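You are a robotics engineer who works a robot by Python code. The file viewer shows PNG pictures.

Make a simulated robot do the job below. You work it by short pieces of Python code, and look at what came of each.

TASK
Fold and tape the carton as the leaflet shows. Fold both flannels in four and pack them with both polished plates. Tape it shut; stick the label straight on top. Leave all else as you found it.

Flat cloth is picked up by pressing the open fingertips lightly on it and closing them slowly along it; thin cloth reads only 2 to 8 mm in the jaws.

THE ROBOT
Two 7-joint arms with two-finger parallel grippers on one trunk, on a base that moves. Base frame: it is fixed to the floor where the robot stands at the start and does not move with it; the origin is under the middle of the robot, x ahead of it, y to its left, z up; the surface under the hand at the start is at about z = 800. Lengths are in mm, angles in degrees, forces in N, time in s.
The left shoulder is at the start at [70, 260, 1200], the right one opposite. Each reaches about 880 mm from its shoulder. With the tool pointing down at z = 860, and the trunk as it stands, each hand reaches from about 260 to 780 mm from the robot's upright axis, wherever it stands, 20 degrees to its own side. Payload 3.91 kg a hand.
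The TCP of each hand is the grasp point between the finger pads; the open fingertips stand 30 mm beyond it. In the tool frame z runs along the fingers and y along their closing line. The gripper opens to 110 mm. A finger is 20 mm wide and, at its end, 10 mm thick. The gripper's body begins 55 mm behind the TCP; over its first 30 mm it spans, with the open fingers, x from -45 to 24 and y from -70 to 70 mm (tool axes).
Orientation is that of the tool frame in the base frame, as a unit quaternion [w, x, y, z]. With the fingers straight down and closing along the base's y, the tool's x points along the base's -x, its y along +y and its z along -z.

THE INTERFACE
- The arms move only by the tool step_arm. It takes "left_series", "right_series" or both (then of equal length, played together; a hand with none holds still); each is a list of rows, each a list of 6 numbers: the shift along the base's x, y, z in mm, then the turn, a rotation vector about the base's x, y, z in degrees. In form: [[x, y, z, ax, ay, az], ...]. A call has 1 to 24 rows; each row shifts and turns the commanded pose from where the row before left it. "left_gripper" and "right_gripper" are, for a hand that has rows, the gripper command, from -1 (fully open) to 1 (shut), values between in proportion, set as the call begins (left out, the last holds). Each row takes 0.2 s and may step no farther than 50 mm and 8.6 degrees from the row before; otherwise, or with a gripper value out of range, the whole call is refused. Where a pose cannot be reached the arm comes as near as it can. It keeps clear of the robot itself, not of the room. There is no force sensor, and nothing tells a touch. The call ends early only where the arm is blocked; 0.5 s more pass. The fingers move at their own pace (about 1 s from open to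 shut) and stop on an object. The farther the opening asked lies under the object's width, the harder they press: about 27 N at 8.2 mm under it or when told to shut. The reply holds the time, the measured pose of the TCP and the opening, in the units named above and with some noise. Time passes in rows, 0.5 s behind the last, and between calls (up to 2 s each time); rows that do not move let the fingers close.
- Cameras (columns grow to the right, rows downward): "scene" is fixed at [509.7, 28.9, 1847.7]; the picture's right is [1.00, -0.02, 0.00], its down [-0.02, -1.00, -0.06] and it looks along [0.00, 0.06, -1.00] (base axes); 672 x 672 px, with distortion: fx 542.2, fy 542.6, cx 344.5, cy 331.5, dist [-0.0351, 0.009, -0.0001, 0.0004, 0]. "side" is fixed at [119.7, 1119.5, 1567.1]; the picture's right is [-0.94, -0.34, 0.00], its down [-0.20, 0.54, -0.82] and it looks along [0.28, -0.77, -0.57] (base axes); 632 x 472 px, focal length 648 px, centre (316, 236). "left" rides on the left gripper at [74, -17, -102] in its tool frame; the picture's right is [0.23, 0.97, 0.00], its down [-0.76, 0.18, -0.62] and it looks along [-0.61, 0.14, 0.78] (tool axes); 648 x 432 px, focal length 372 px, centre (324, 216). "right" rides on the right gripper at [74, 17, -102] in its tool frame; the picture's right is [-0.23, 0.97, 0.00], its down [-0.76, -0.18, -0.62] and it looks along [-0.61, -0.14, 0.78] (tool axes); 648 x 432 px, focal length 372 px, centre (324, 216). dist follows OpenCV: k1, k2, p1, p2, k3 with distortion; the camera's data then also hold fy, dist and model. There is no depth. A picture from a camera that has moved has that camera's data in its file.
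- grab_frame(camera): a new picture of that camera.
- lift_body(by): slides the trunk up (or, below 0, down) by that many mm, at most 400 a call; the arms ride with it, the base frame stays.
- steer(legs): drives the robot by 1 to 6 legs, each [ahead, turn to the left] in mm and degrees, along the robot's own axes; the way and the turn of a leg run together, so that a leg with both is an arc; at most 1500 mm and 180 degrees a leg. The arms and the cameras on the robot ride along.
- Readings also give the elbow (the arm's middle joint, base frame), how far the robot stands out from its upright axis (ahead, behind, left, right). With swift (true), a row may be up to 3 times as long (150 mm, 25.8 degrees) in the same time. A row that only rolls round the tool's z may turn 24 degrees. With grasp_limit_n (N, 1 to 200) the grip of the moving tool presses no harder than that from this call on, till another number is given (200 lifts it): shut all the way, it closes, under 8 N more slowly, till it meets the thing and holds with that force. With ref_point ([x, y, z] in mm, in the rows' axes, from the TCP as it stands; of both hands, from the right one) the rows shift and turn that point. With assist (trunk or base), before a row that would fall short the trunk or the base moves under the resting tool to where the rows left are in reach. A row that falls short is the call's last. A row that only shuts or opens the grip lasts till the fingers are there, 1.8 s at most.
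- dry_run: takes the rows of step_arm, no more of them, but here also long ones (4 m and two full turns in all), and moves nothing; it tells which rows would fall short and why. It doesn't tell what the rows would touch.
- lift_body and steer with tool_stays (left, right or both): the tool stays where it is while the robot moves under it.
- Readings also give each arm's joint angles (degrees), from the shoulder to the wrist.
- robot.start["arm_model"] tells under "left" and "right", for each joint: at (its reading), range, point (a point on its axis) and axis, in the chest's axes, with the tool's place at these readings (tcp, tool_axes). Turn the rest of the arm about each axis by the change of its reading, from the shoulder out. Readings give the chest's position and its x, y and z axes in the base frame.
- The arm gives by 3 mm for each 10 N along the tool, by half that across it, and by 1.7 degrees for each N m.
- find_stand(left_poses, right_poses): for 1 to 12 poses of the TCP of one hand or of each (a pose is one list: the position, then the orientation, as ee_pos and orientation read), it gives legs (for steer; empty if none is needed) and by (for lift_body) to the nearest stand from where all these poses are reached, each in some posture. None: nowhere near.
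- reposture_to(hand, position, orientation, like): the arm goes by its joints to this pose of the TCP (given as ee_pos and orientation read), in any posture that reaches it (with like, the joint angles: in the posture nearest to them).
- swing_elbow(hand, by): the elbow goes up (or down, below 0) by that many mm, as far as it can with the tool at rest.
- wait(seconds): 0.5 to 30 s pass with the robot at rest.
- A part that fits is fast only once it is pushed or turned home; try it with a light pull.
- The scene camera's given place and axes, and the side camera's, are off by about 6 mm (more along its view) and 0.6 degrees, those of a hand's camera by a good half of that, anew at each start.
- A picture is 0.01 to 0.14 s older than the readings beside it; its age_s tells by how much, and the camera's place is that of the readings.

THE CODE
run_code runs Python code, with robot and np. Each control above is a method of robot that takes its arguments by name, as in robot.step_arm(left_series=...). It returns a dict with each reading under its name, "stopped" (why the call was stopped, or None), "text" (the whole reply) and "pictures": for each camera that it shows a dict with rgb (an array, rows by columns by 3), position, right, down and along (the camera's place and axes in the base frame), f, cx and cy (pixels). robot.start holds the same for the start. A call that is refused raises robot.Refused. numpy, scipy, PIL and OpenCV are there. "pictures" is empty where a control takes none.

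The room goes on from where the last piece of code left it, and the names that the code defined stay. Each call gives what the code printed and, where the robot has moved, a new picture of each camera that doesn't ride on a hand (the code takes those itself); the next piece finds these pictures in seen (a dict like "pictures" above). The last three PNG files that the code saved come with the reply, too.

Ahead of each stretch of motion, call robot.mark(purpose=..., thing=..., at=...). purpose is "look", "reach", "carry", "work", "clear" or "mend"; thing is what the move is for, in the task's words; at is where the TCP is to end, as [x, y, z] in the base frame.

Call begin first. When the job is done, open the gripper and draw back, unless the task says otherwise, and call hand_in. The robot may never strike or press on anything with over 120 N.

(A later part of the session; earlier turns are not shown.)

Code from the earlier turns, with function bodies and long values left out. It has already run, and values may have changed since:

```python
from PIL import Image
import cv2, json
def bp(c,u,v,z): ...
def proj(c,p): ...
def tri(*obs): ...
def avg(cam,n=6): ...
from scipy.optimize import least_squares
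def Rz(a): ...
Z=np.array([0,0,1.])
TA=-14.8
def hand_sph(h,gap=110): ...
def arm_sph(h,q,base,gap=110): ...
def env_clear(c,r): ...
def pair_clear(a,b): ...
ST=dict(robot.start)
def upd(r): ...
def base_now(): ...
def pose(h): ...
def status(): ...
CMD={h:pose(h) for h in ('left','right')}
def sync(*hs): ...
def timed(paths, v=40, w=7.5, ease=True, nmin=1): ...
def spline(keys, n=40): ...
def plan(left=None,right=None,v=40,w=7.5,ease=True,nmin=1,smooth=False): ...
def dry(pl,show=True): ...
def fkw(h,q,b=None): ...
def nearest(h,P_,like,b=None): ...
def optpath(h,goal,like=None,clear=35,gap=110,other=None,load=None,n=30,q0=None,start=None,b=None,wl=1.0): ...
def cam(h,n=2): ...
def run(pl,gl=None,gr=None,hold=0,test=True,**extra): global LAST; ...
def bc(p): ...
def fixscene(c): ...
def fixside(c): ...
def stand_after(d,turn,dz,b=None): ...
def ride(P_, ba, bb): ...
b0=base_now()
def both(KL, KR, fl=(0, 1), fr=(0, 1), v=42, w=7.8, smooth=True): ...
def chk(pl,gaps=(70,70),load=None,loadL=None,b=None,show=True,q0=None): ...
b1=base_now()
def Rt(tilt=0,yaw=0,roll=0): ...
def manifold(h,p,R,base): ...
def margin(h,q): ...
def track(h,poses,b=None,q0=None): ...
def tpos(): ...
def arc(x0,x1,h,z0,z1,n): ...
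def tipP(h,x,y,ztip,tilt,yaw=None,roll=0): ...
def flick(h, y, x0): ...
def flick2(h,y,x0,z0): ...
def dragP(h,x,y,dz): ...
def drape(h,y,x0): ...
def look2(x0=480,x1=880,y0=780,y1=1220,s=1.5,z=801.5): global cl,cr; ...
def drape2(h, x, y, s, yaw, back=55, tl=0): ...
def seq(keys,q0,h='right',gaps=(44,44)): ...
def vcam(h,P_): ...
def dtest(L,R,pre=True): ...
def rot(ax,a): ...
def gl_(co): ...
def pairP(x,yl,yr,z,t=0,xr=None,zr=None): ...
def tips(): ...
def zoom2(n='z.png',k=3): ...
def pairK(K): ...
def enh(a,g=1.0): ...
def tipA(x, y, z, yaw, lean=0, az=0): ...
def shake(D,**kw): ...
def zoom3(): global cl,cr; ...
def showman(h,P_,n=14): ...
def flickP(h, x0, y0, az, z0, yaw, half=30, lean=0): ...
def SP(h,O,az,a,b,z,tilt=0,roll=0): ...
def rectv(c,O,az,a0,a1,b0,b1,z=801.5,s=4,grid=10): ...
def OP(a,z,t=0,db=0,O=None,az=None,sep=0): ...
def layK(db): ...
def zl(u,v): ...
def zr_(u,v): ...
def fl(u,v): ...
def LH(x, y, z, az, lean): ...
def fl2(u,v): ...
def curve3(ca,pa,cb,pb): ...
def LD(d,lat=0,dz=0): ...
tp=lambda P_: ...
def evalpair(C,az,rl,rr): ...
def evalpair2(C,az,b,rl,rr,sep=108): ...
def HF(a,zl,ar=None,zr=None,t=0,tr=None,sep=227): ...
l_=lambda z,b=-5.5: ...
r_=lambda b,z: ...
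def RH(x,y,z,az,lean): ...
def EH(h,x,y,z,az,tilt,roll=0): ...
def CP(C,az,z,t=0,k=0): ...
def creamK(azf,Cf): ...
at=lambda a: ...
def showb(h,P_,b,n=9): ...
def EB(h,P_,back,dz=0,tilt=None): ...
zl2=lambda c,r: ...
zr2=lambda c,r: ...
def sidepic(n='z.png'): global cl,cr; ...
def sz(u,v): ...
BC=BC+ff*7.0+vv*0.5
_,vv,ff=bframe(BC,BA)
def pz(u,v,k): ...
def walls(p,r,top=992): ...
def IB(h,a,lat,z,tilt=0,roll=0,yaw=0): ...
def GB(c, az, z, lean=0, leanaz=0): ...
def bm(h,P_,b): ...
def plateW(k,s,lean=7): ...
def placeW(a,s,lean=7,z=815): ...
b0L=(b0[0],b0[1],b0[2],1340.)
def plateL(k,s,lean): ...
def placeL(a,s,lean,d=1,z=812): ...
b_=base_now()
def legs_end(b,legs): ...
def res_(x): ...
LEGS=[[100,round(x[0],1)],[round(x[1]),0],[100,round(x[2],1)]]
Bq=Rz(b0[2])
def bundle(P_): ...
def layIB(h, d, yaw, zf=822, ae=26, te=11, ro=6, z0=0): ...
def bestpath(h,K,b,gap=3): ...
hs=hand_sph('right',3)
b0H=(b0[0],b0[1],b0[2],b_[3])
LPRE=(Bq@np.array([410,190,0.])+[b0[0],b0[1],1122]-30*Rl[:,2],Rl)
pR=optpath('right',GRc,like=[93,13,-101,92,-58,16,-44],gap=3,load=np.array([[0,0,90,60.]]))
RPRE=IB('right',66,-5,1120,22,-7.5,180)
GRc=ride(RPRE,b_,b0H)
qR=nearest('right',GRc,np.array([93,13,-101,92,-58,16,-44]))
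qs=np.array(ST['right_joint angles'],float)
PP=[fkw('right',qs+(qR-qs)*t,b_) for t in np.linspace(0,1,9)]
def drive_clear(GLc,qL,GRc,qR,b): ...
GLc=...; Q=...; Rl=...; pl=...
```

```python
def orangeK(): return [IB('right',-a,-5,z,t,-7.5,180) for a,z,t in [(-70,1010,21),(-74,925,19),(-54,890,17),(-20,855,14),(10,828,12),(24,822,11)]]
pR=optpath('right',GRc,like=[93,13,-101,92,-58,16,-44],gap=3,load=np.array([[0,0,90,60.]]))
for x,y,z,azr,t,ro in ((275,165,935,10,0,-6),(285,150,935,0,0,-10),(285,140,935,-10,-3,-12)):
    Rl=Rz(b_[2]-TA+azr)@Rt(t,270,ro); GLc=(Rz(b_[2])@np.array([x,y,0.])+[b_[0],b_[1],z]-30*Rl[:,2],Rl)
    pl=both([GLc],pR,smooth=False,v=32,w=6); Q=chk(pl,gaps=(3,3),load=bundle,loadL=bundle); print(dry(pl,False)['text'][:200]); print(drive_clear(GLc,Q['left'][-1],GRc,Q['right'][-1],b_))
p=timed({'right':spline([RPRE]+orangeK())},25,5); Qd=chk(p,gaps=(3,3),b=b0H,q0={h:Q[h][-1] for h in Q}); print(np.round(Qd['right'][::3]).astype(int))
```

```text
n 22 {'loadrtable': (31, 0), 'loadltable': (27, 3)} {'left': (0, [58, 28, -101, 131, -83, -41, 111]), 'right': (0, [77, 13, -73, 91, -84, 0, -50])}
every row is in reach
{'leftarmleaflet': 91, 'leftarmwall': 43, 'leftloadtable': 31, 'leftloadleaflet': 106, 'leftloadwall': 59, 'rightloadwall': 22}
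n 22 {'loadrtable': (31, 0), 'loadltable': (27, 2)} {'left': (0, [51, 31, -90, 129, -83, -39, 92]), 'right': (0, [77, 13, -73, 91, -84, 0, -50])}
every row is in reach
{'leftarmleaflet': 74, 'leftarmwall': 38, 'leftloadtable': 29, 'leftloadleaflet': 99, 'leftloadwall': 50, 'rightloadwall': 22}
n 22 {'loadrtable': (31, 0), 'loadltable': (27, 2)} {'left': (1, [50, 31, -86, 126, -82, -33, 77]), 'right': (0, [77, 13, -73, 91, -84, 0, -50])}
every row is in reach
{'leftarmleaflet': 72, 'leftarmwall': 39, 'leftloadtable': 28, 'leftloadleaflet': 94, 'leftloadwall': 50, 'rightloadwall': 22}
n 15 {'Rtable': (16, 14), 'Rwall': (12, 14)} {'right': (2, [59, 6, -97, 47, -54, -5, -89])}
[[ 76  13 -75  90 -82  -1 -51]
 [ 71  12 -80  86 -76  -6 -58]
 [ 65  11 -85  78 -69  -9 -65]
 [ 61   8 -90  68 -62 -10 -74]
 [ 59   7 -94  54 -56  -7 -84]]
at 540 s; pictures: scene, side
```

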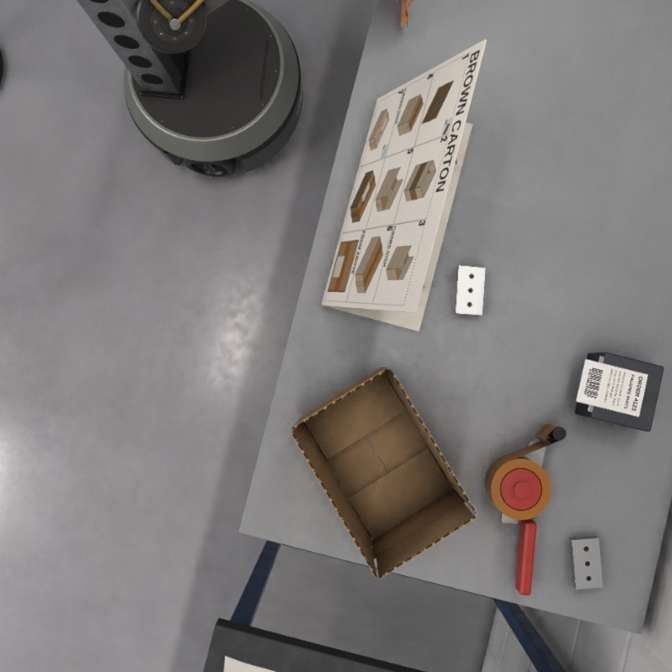

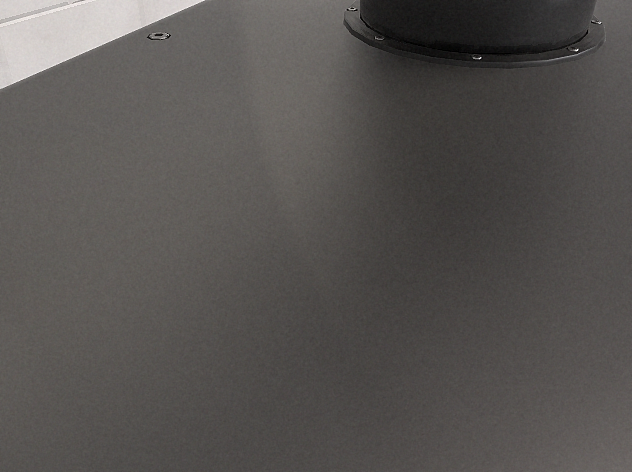

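```python
RPRE=IB('right',66,-5,1128,22,-7.5,180); GRc=ride(RPRE,b_,b0H)
pR=optpath('right',GRc,like=[93,13,-101,92,-58,16,-44],gap=3,load=np.array([[0,0,90,60.]]))
Rl=Rz(b_[2]-TA+8)@Rt(0,270,-7); GLc=(Rz(b_[2])@np.array([278,165,0.])+[b_[0],b_[1],945]-30*Rl[:,2],Rl)
pl=both([GLc],pR,smooth=False,v=32,w=6); chk(pl,gaps=(3,3),load=bundle,loadL=bundle)
robot.mark(purpose='carry',thing='both flannels',at=RPRE[0].tolist())
run(pl); status()
cl=cam('left',2); cr=cam('right',2)
Image.fromarray(np.hstack([enh(c['rgb'],0.8) for c in (cl,cr)])).save('h.png')
print(drive_clear(GLc,np.array(ST['left_joint angles']),GRc,np.array(ST['right_joint angles']),base_now()))
```

```text
n 22 {'loadrtable': (31, 0), 'loadltable': (28, 0)} {'left': (0, [58, 29, -100, 133, -83, -40, 109]), 'right': (0, [78, 13, -74, 91, -84, 1, -50])}
err {'left': ([2.2, 0.8, -1.7], 0.3, 3.4), 'right': ([1.4, -0.8, -0.7], 0.2, 2.7)}
left joints allow a turn about the tool's z of: [280.0, -60.0]
right joints allow a turn about the tool's z of: [220.0, -130.0]
left [ 392.5 1080.5  973.1] z [0.0, -0.12, -0.99] x [-0.03, 0.99, -0.12] gap 3.4 q [67, 28, -113, 132, -70, -40, 108]
right [ 588.1  881.7 1154.9] z [-0.07, 0.39, -0.92] x [0.88, 0.46, 0.12] gap 2.7 q [83, 14, -82, 93, -76, 5, -48]
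base [95.3, 944.0, -6.6, 1423.7] t 545.1
{'leftarmwall': 46, 'leftloadtable': 40, 'leftloadleaflet': 106, 'leftloadwall': 55, 'rightloadwall': 30}
at 545 s; pictures: scene, side, h.png
```

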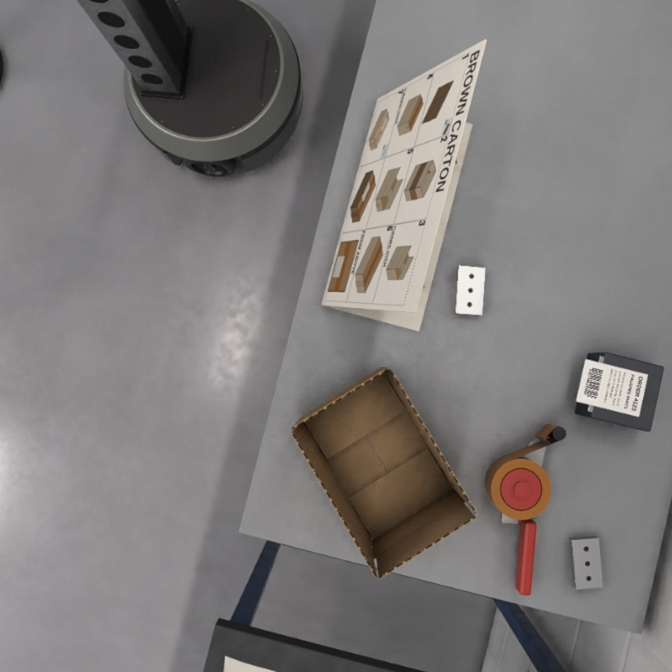

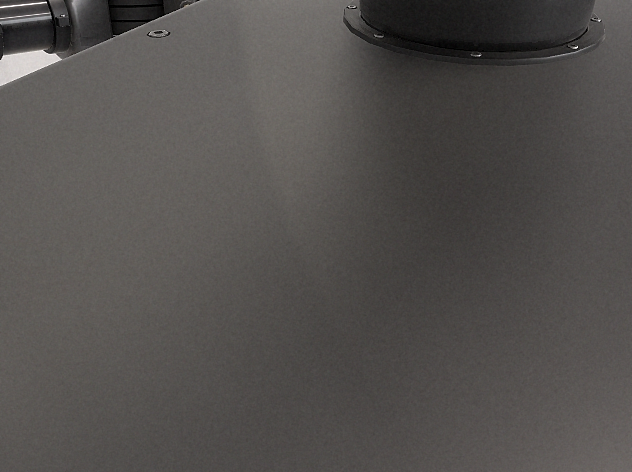

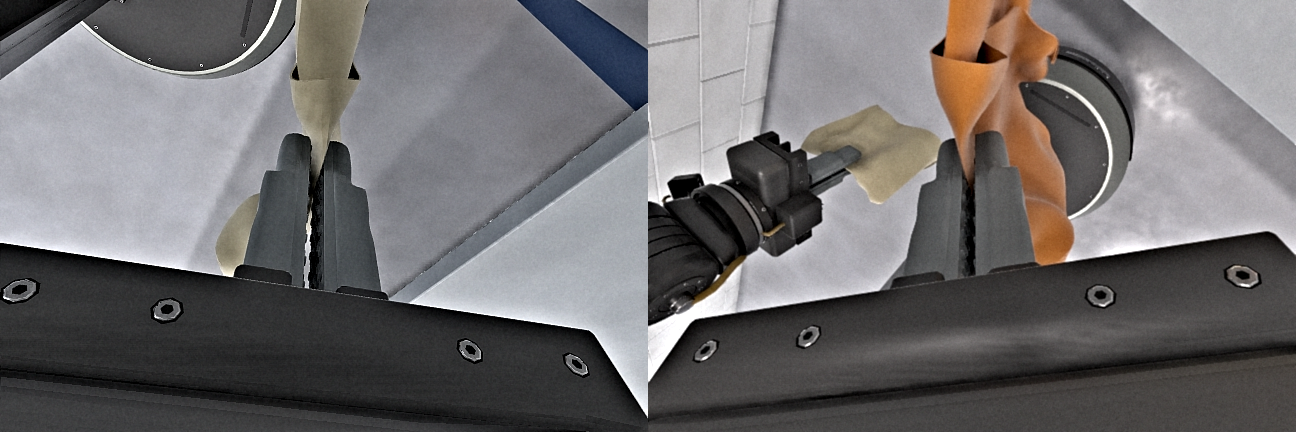

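```python
b_=base_now()
def res_(x):
    e=legs_end(b_,[(100,x[0]),(x[1],0),(100,x[2])]); return [e[0]-b0[0],e[1]-b0[1],(e[2]-b0[2])*10]
x=least_squares(res_,[-94,840,93]).x; LEGS=[[100,round(float(x[0]),1)],[round(float(x[1])),0],[100,round(float(x[2]),1)]]; print(LEGS)
robot.mark(purpose='carry',thing='both flannels',at=RPRE[0].tolist())
r=upd(robot.steer(legs=LEGS[:2])); print(r['stopped']); sync('left','right'); status(); print(legs_end(b_,LEGS[:2]), legs_end(base_now(),LEGS[2:]))
```

```text
[[100, -94.2], [833, 0], [100, 92.9]]
None
left [ 118.5 -246.   973.3] z [-0.12, 0.0, -0.99] x [0.99, -0.04, -0.12] gap 3.2 q [67, 28, -113, 132, -70, -40, 107]
right [ -92.  -428.4 1155.7] z [0.39, 0.05, -0.92] x [0.41, -0.91, 0.12] gap 2.7 q [83, 14, -82, 92, -76, 5, -48]
base [0.3, 60.2, -100.1, 1423.7] t 554.1
(np.float64(-7.555580308811386), np.float64(53.8817361937937), np.float64(-100.76924709309792), 1423.7) (np.float64(53.28663426410257), np.float64(-11.805811028799084), np.float64(-7.201908857013876), 1423.7)
at 554 s; pictures: scene, side
```

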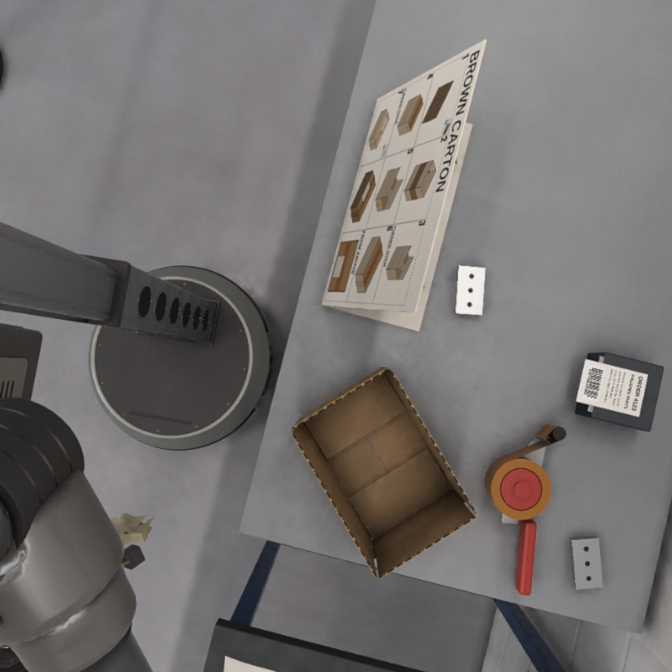

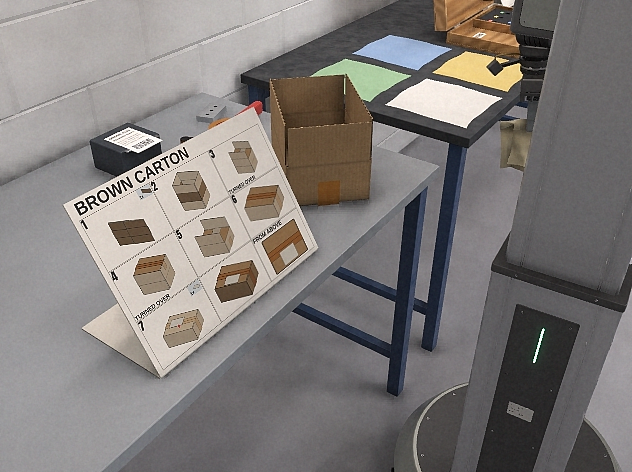

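```python
r=upd(robot.steer(legs=[[98,92.3]])); print(r['stopped']); sync('left','right'); status()
print(bc(CMD['right'][0]+30*CMD['right'][1][:,2]).round(1))
cl=cam('left',2); cr=cam('right',3)
Image.fromarray(np.hstack([enh(c['rgb'],0.8) for c in (cl,cr)])).save('h.png')
```

```text
None
left [353.8 114.5 972.8] z [-0.0, -0.12, -0.99] x [0.01, 0.99, -0.12] gap 3.2 q [67, 28, -113, 132, -70, -40, 107]
right [ 543.4  -89.6 1154.7] z [-0.06, 0.39, -0.92] x [0.89, 0.44, 0.12] gap 2.7 q [83, 14, -82, 92, -76, 5, -48]
base [52.4, -14.0, -8.2, 1423.7] t 559.6
[  63.2    3.1 1127.1]
at 560 s; pictures: scene, side, h.png
```

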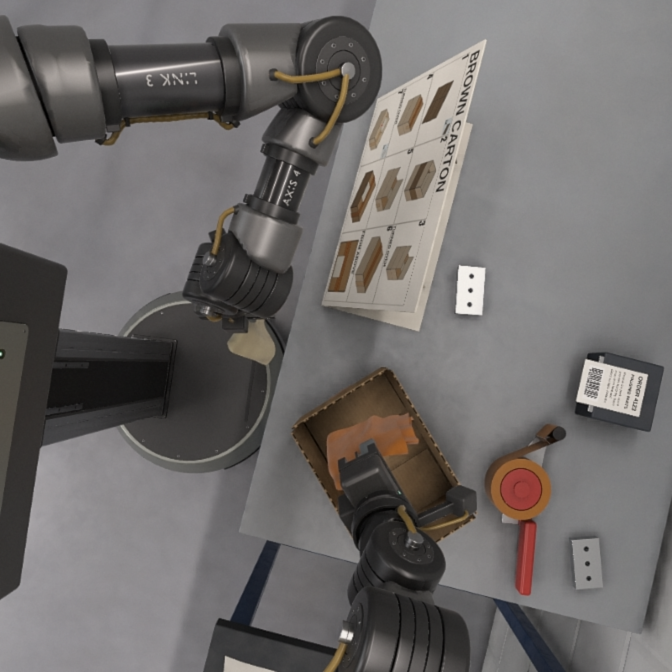

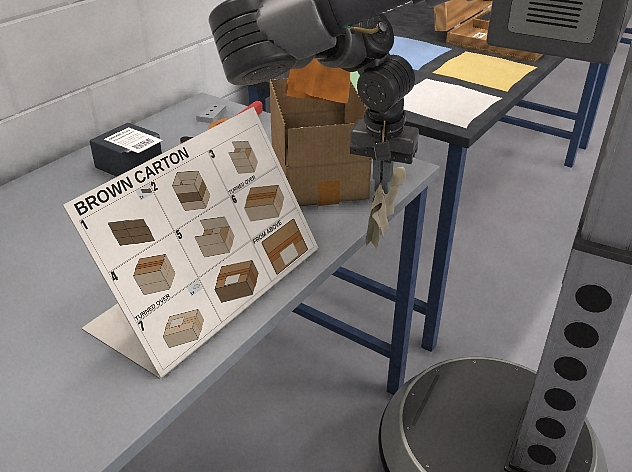

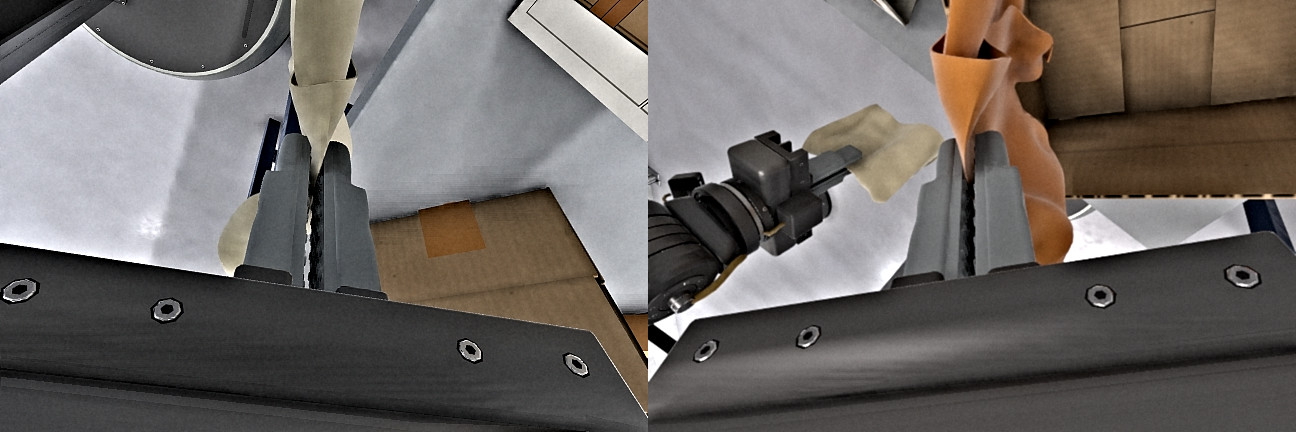

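```python
sc=fixscene(avg('scene',4)); sd=fixside(avg('side',4)); cr=cam('right',4)
def draw(c,pts,col,im=None,k=1,o=(0,0)):
    uv=(proj(c,np.array(pts))-np.array(o)+0.5)*k-0.5
    for u,v in uv: cv2.circle(im,(int(round(u)),int(round(v))),2,col,-1)
A=cv2.resize(sc['rgb'][370:550,290:470],None,fx=4,fy=4,interpolation=cv2.INTER_CUBIC); B_=cv2.resize(sd['rgb'][40:160,260:380],None,fx=6,fy=6,interpolation=cv2.INTER_CUBIC)
Image.fromarray(enh(np.hstack([A,B_]),0.6)).save('a.png')
im=cv2.resize(cr['rgb'],None,fx=2,fy=2,interpolation=cv2.INTER_CUBIC)
P_=lambda a,l,z: BC+vv*a+ff*l+Z*z
draw(cr,[P_(a,-90,992) for a in range(-130,131,10)]+[P_(a,0,803.5) for a in range(-40,41,10)]+[P_(a,-88,806.5) for a in range(-130,131,10)]+[P_(s*41,l,806.5) for s in (-1,1) for l in range(-80,81,10)],(0,255,0),im,2)
Image.fromarray(im).save('b.png')
```

```text
at 560 s; pictures: a.png, b.png
```

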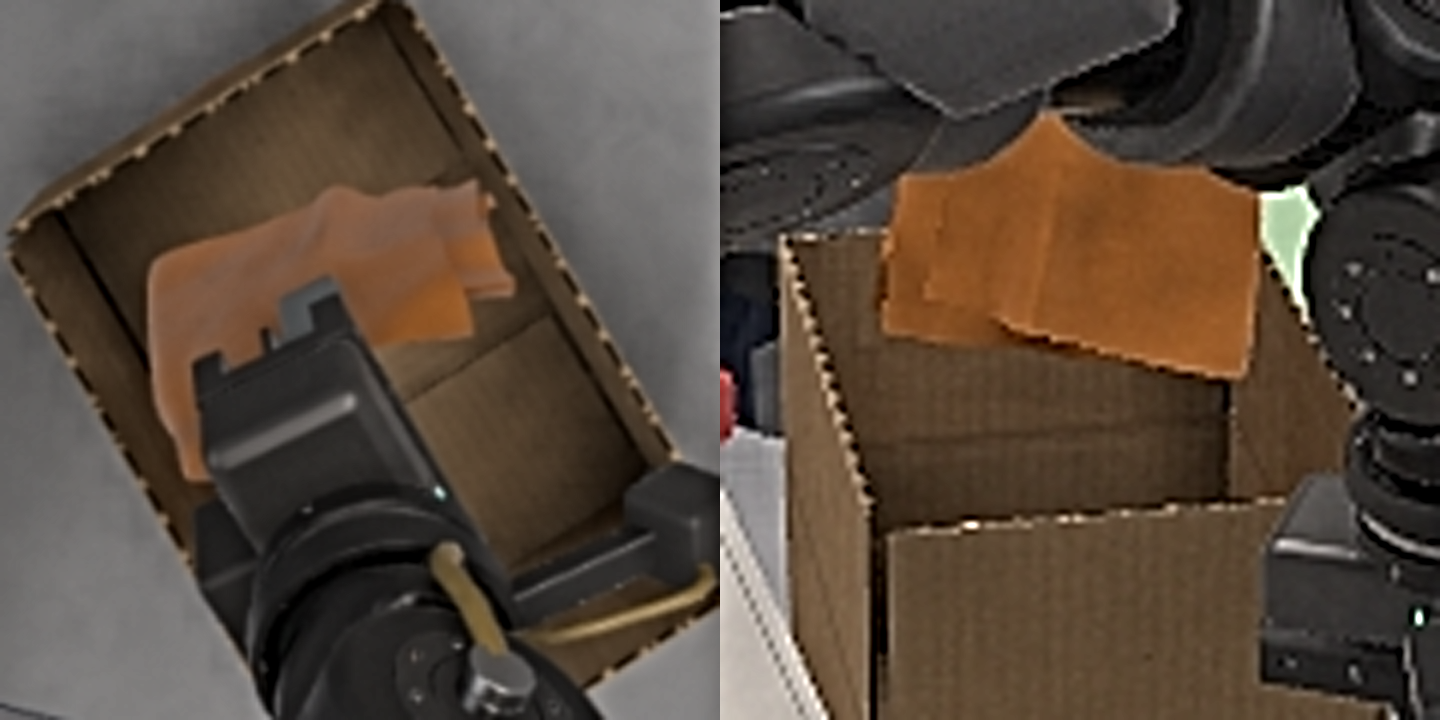

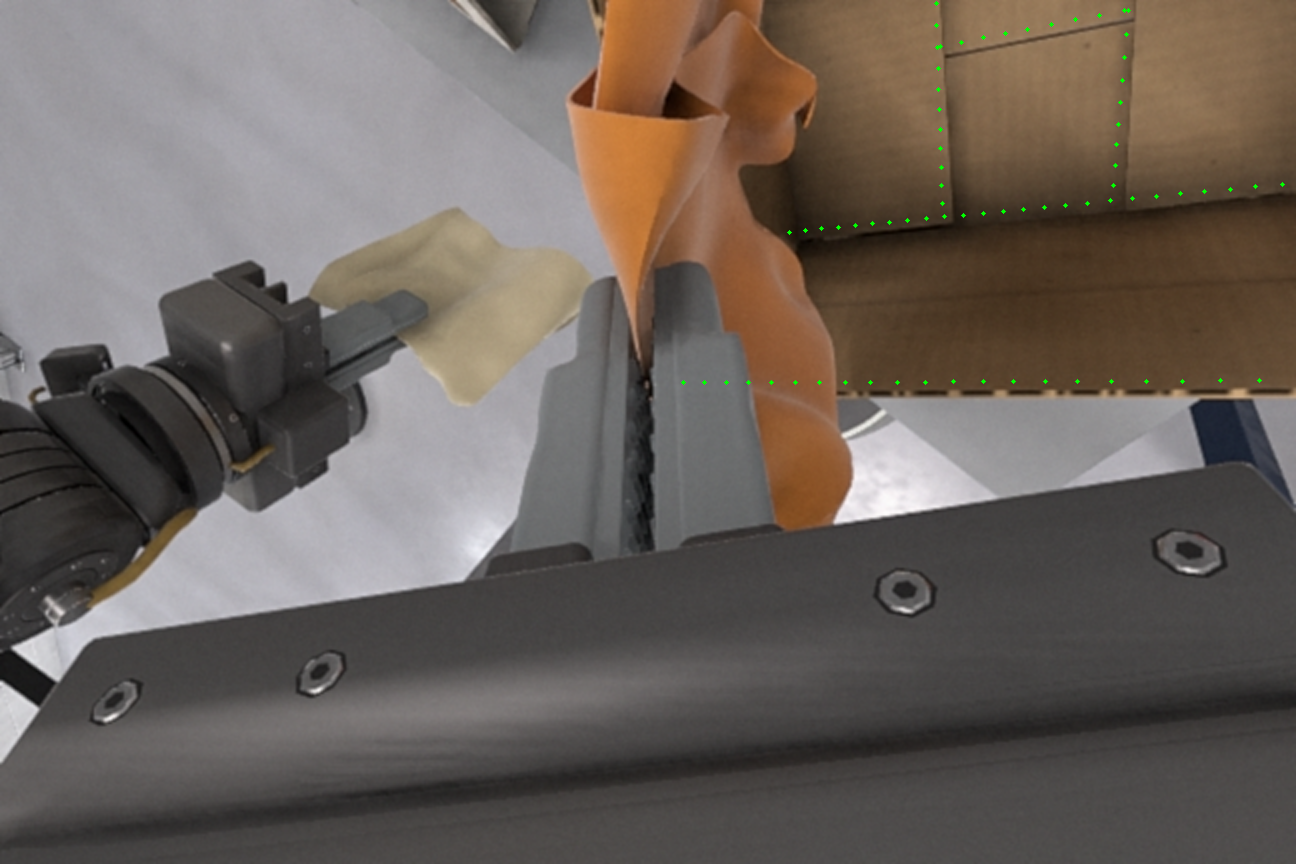

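```python
def overlay(c,h,k,crop):
    p,R=pose(h); im=enh(cv2.resize(np.ascontiguousarray(c['rgb'][crop[1]:crop[3],crop[0]:crop[2]]),None,fx=k,fy=k,interpolation=cv2.INTER_CUBIC),0.3); im=(255*(im/255.)**0.6).astype(np.uint8)
    for s in hand_sph(h,3):
        w=p+R@s[:3]; u,v=(proj(c,w)-np.array(crop[:2])+0.5)*k-0.5; rr=s[3]*c['f']/((w-c['position'])@c['along'])*k
        cv2.circle(im,(int(u),int(v)),int(rr),(0,255,0),1)
    return im
Image.fromarray(overlay(sc,'right',5,(310,410,500,600))).save('a.png')
Image.fromarray(np.hstack([overlay(cr,'left',3,(0,90,260,300)),overlay(sd,'left',5,(330,74,440,200))])).save('b.png')
```

```text
at 560 s; pictures: a.png, b.png
```

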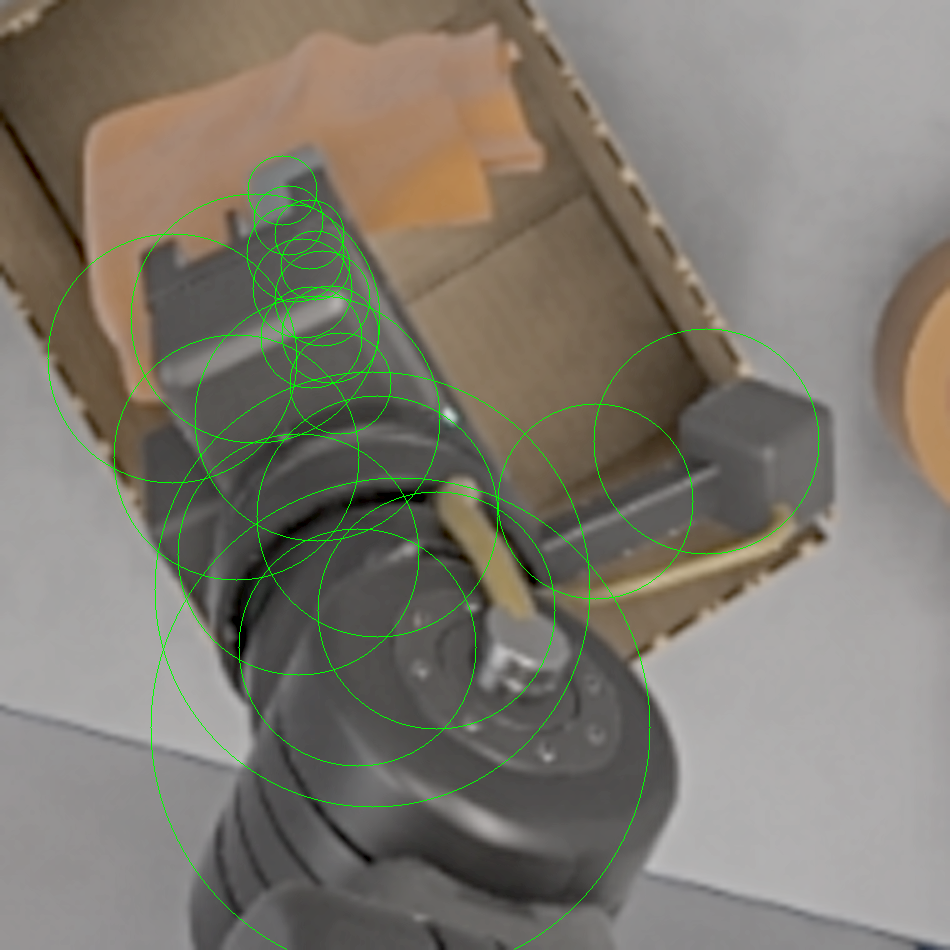

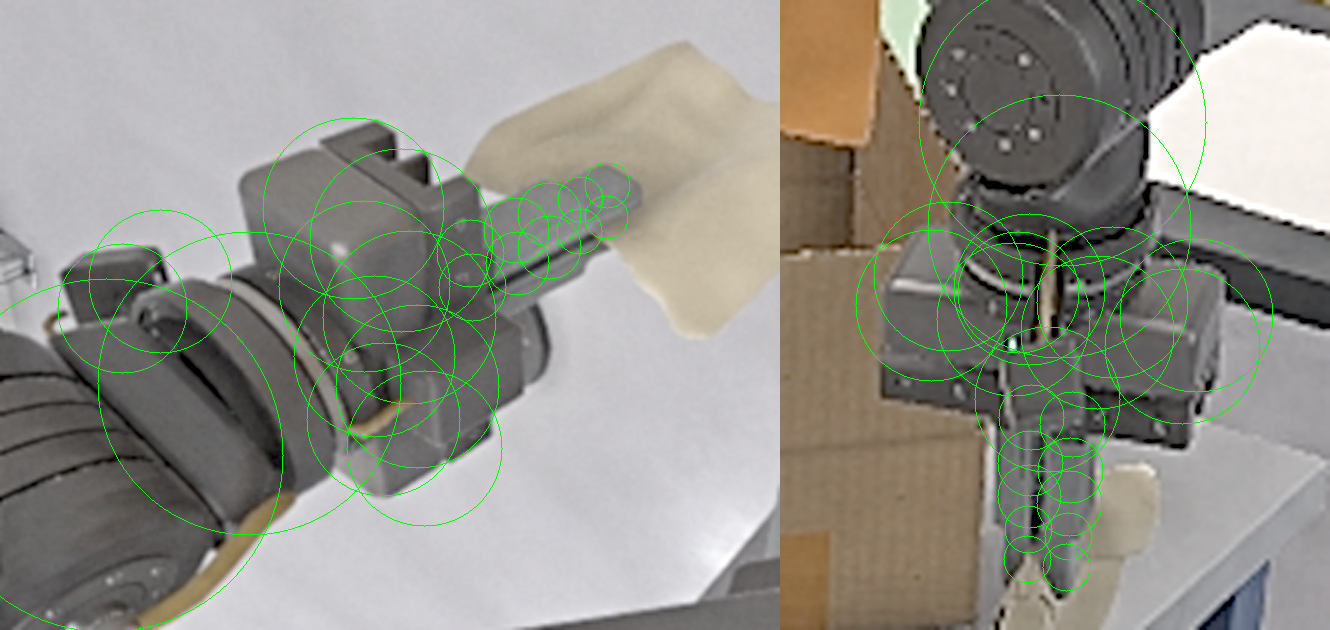

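```python
BC=BC-ff*2
s4=lambda u,v:(290+(u+0.5)/4-0.5,370+(v+0.5)/4-0.5); s6=lambda u,v:(260+(u-720+0.5)/6-0.5,40+(v+0.5)/6-0.5)
for nm,a_,b_ in (('tube bottom',(155,262),(1245,378)),('margin bottom',(477,180),(885,332)),('margin top',(512,292),(900,177))):
    p,e=tri((sc,*s4(*a_)),(sd,*s6(*b_))); print(nm,bc(p).round(),e)
for uv,z in (((155,262),1035),((185,470),1125),((477,180),1045),((495,200),1045),((512,292),1125),((335,187),1035)): print(bc(bp(sc,*s4(*uv),z)).round())
K=orangeK(); pl=plan(right=K,v=24,w=4,smooth=True); chk(pl,gaps=(3,3)); print(dry(pl,False)['text'][:200])
```

```text
tube bottom [  95.  -42. 1018.] [1.5, 1.5]
margin bottom [  62.   77. 1029.] [0.9, 0.9]
margin top [  28.   66. 1071.] [0.5, 0.5]
[  96.  -39. 1035.]
[  43.  -56. 1125.]
[  64.   77. 1045.]
[  55.   79. 1045.]
[  38.   65. 1125.]
[  87.   32. 1035.]
n 16 {'Rtable': (16, 15), 'Rwall': (12, 15)} {'right': (9, [61, 7, -104, 52, -50, -2, -83])}
every row is in reach
at 560 s; pictures: scene, side
```

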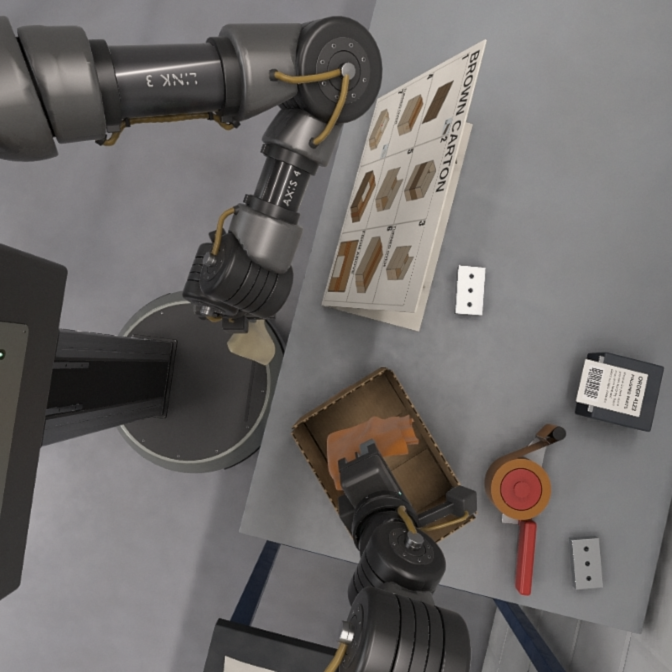

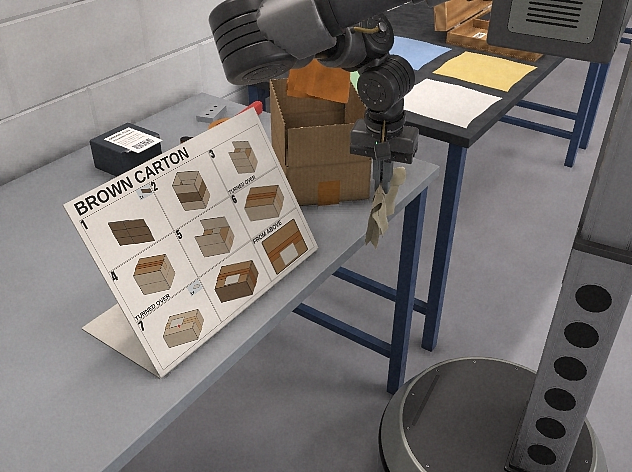

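```python
OK_=lambda a,z,t: IB('right',a,-5,z,t,-7.5,180)
pl=plan(right=[OK_(70,1040,21),OK_(82,936,20)],v=26,w=4,smooth=True); chk(pl,gaps=(3,3))
robot.mark(purpose='carry',thing='orange flannel',at=OK_(-24,822,11)[0].tolist())
run(pl)
sc=fixscene(avg('scene',3)); cr=cam('right',3)
Image.fromarray(np.hstack([enh(cv2.resize(sc['rgb'][360:576,280:480],None,fx=4,fy=4,interpolation=cv2.INTER_CUBIC),0.5),enh(cv2.resize(cr['rgb'][:,100:550],None,fx=2,fy=2,interpolation=cv2.INTER_CUBIC),0.5)])).save('a.png')
```

```text
n 9 {'Rwall': (29, 8)} {'right': (9, [67, 10, -95, 79, -60, -7, -63])}
err {'right': ([-0.4, 0.7, 0.3], 0.3, 2.7)}
right joints allow a turn about the tool's z of: [250.0, -140.0]
at 562 s; pictures: scene, side, a.png
```

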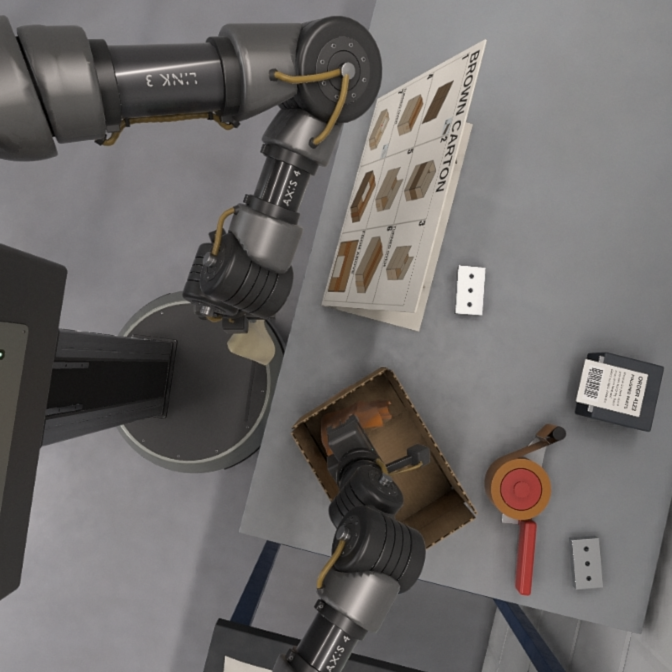

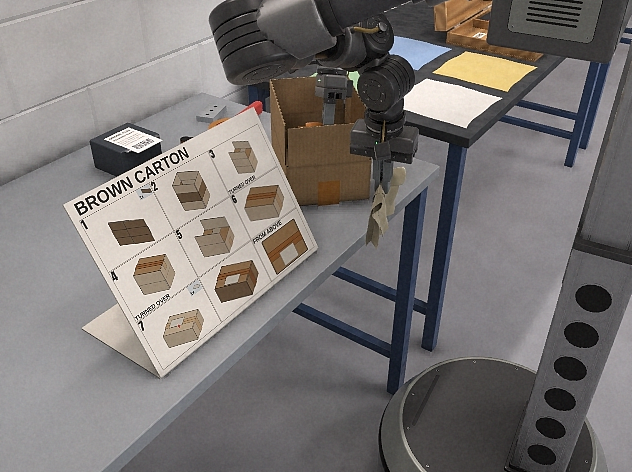

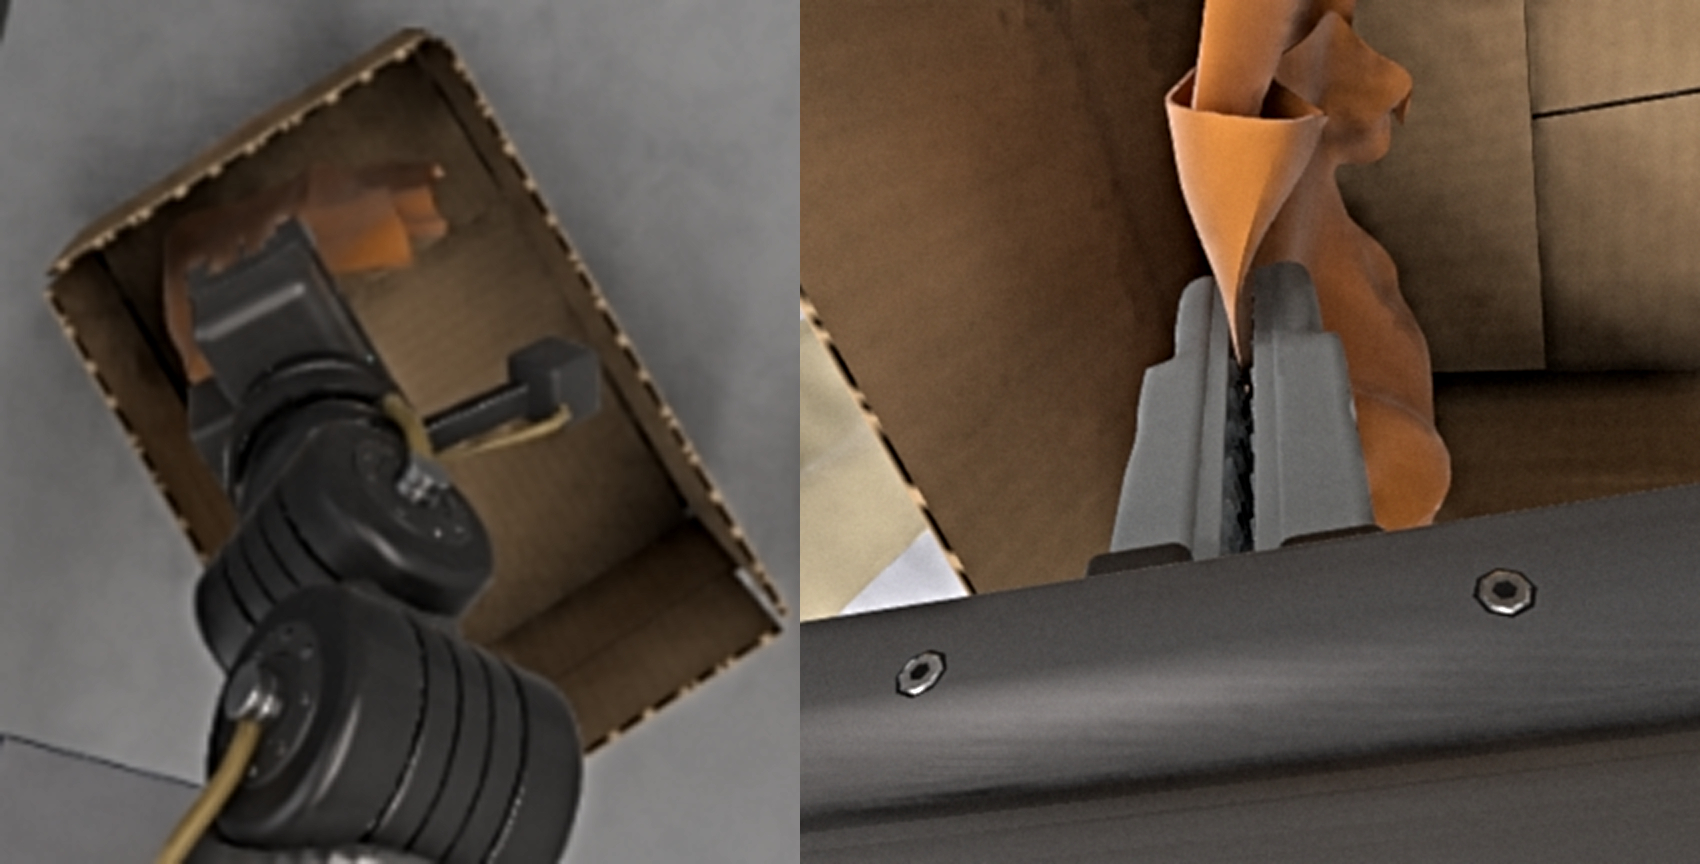

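```python
pl={'right':[OK_(48,914,19),OK_(16,888,17),OK_(-8,860,15),OK_(-20,836,13),OK_(-26,822,12)]}; chk(pl,gaps=(3,3))
run(pl)
sc=fixscene(avg('scene',3)); cr=cam('right',3)
Image.fromarray(np.hstack([enh(cv2.resize(sc['rgb'][360:576,280:480],None,fx=4,fy=4,interpolation=cv2.INTER_CUBIC),0.5),enh(cv2.resize(cr['rgb'][:,50:550],None,fx=2,fy=2,interpolation=cv2.INTER_CUBIC),0.5)])).save('a.png')
```

```text
n 5 {'Rtable': (16, 4), 'Rwall': (9, 4)} {'right': (26, [61, 7, -104, 50, -50, 0, -84])}
err {'right': ([0.3, 0.0, 0.4], 0.4, 2.7)}
right joints allow a turn about the tool's z of: [360.0, -120.0]
at 564 s; pictures: scene, side, a.png
```

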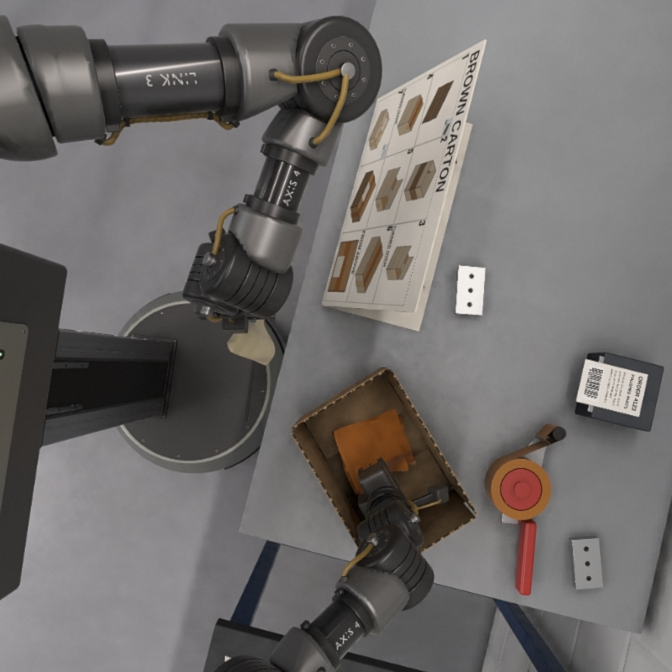

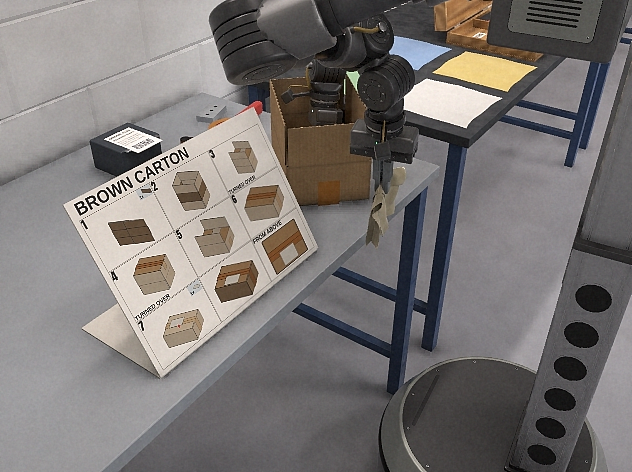

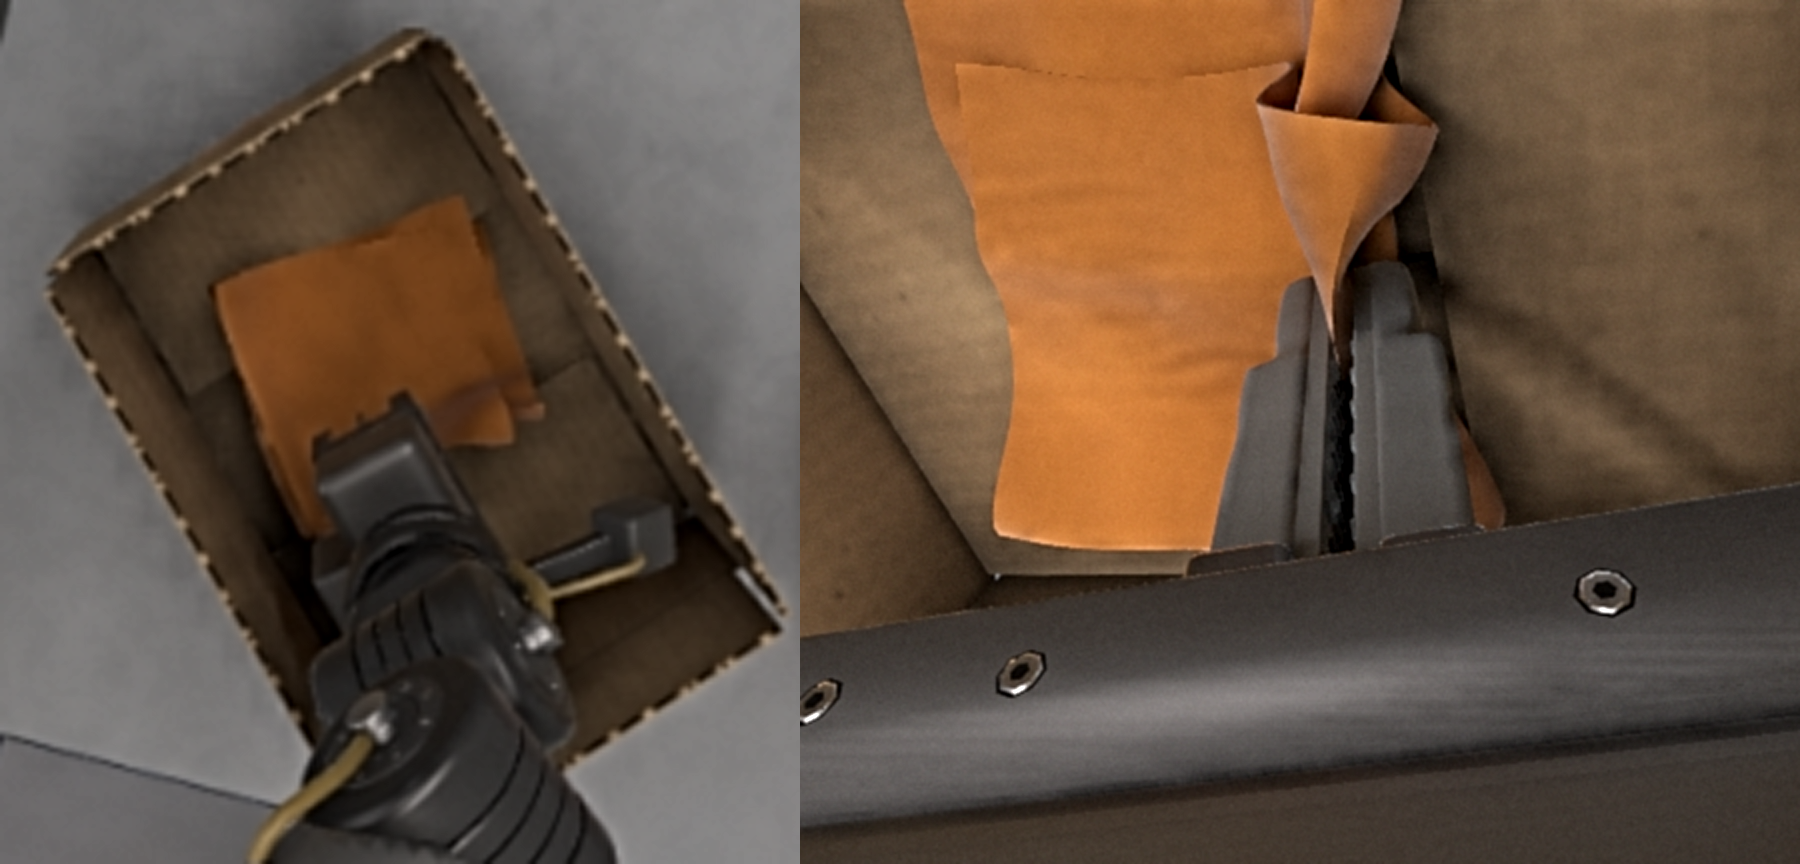

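```python
pl={'right':[OK_(-29,823,10.5),OK_(-34,825,8.5),OK_(-39,833,6.5),OK_(-41,852,4.5),OK_(-36,885,2),OK_(-24,925,0),OK_(-10,965,0),OK_(0,1000,0)]}; chk(pl,gaps=(3,42))
robot.mark(purpose='clear',thing='orange flannel',at=pl['right'][-1][0].tolist())
run(pl,gr=42,grasp_limit_n=200); status()
sc=fixscene(avg('scene',3)); cr=cam('right',3)
Image.fromarray(np.hstack([enh(cv2.resize(sc['rgb'][360:576,280:480],None,fx=4,fy=4,interpolation=cv2.INTER_CUBIC),0.5),enh(cv2.resize(cr['rgb'][:,50:550],None,fx=2,fy=2,interpolation=cv2.INTER_CUBIC),0.5)])).save('a.png')
```

```text
n 8 {'Rtable': (14, 0), 'Rwall': (6, 2)} {'right': (10, [77, 10, -96, 87, -74, -17, -53])}
err {'right': ([-0.6, -0.5, 0.3], 0.3, 41.6)}
right joints allow a turn about the tool's z of: [220.0, -140.0]
left [353.8 115.  972.9] z [-0.0, -0.13, -0.99] x [0.01, 0.99, -0.13] gap 3.2 q [67, 28, -113, 132, -70, -40, 107]
right [ 559.4 -140.4 1030. ] z [0.12, 0.07, -0.99] x [0.86, 0.48, 0.13] gap 41.6 q [80, 10, -101, 88, -71, -14, -51]
base [52.4, -13.6, -8.2, 1423.4] t 566.1
at 566 s; pictures: scene, side, a.png
```

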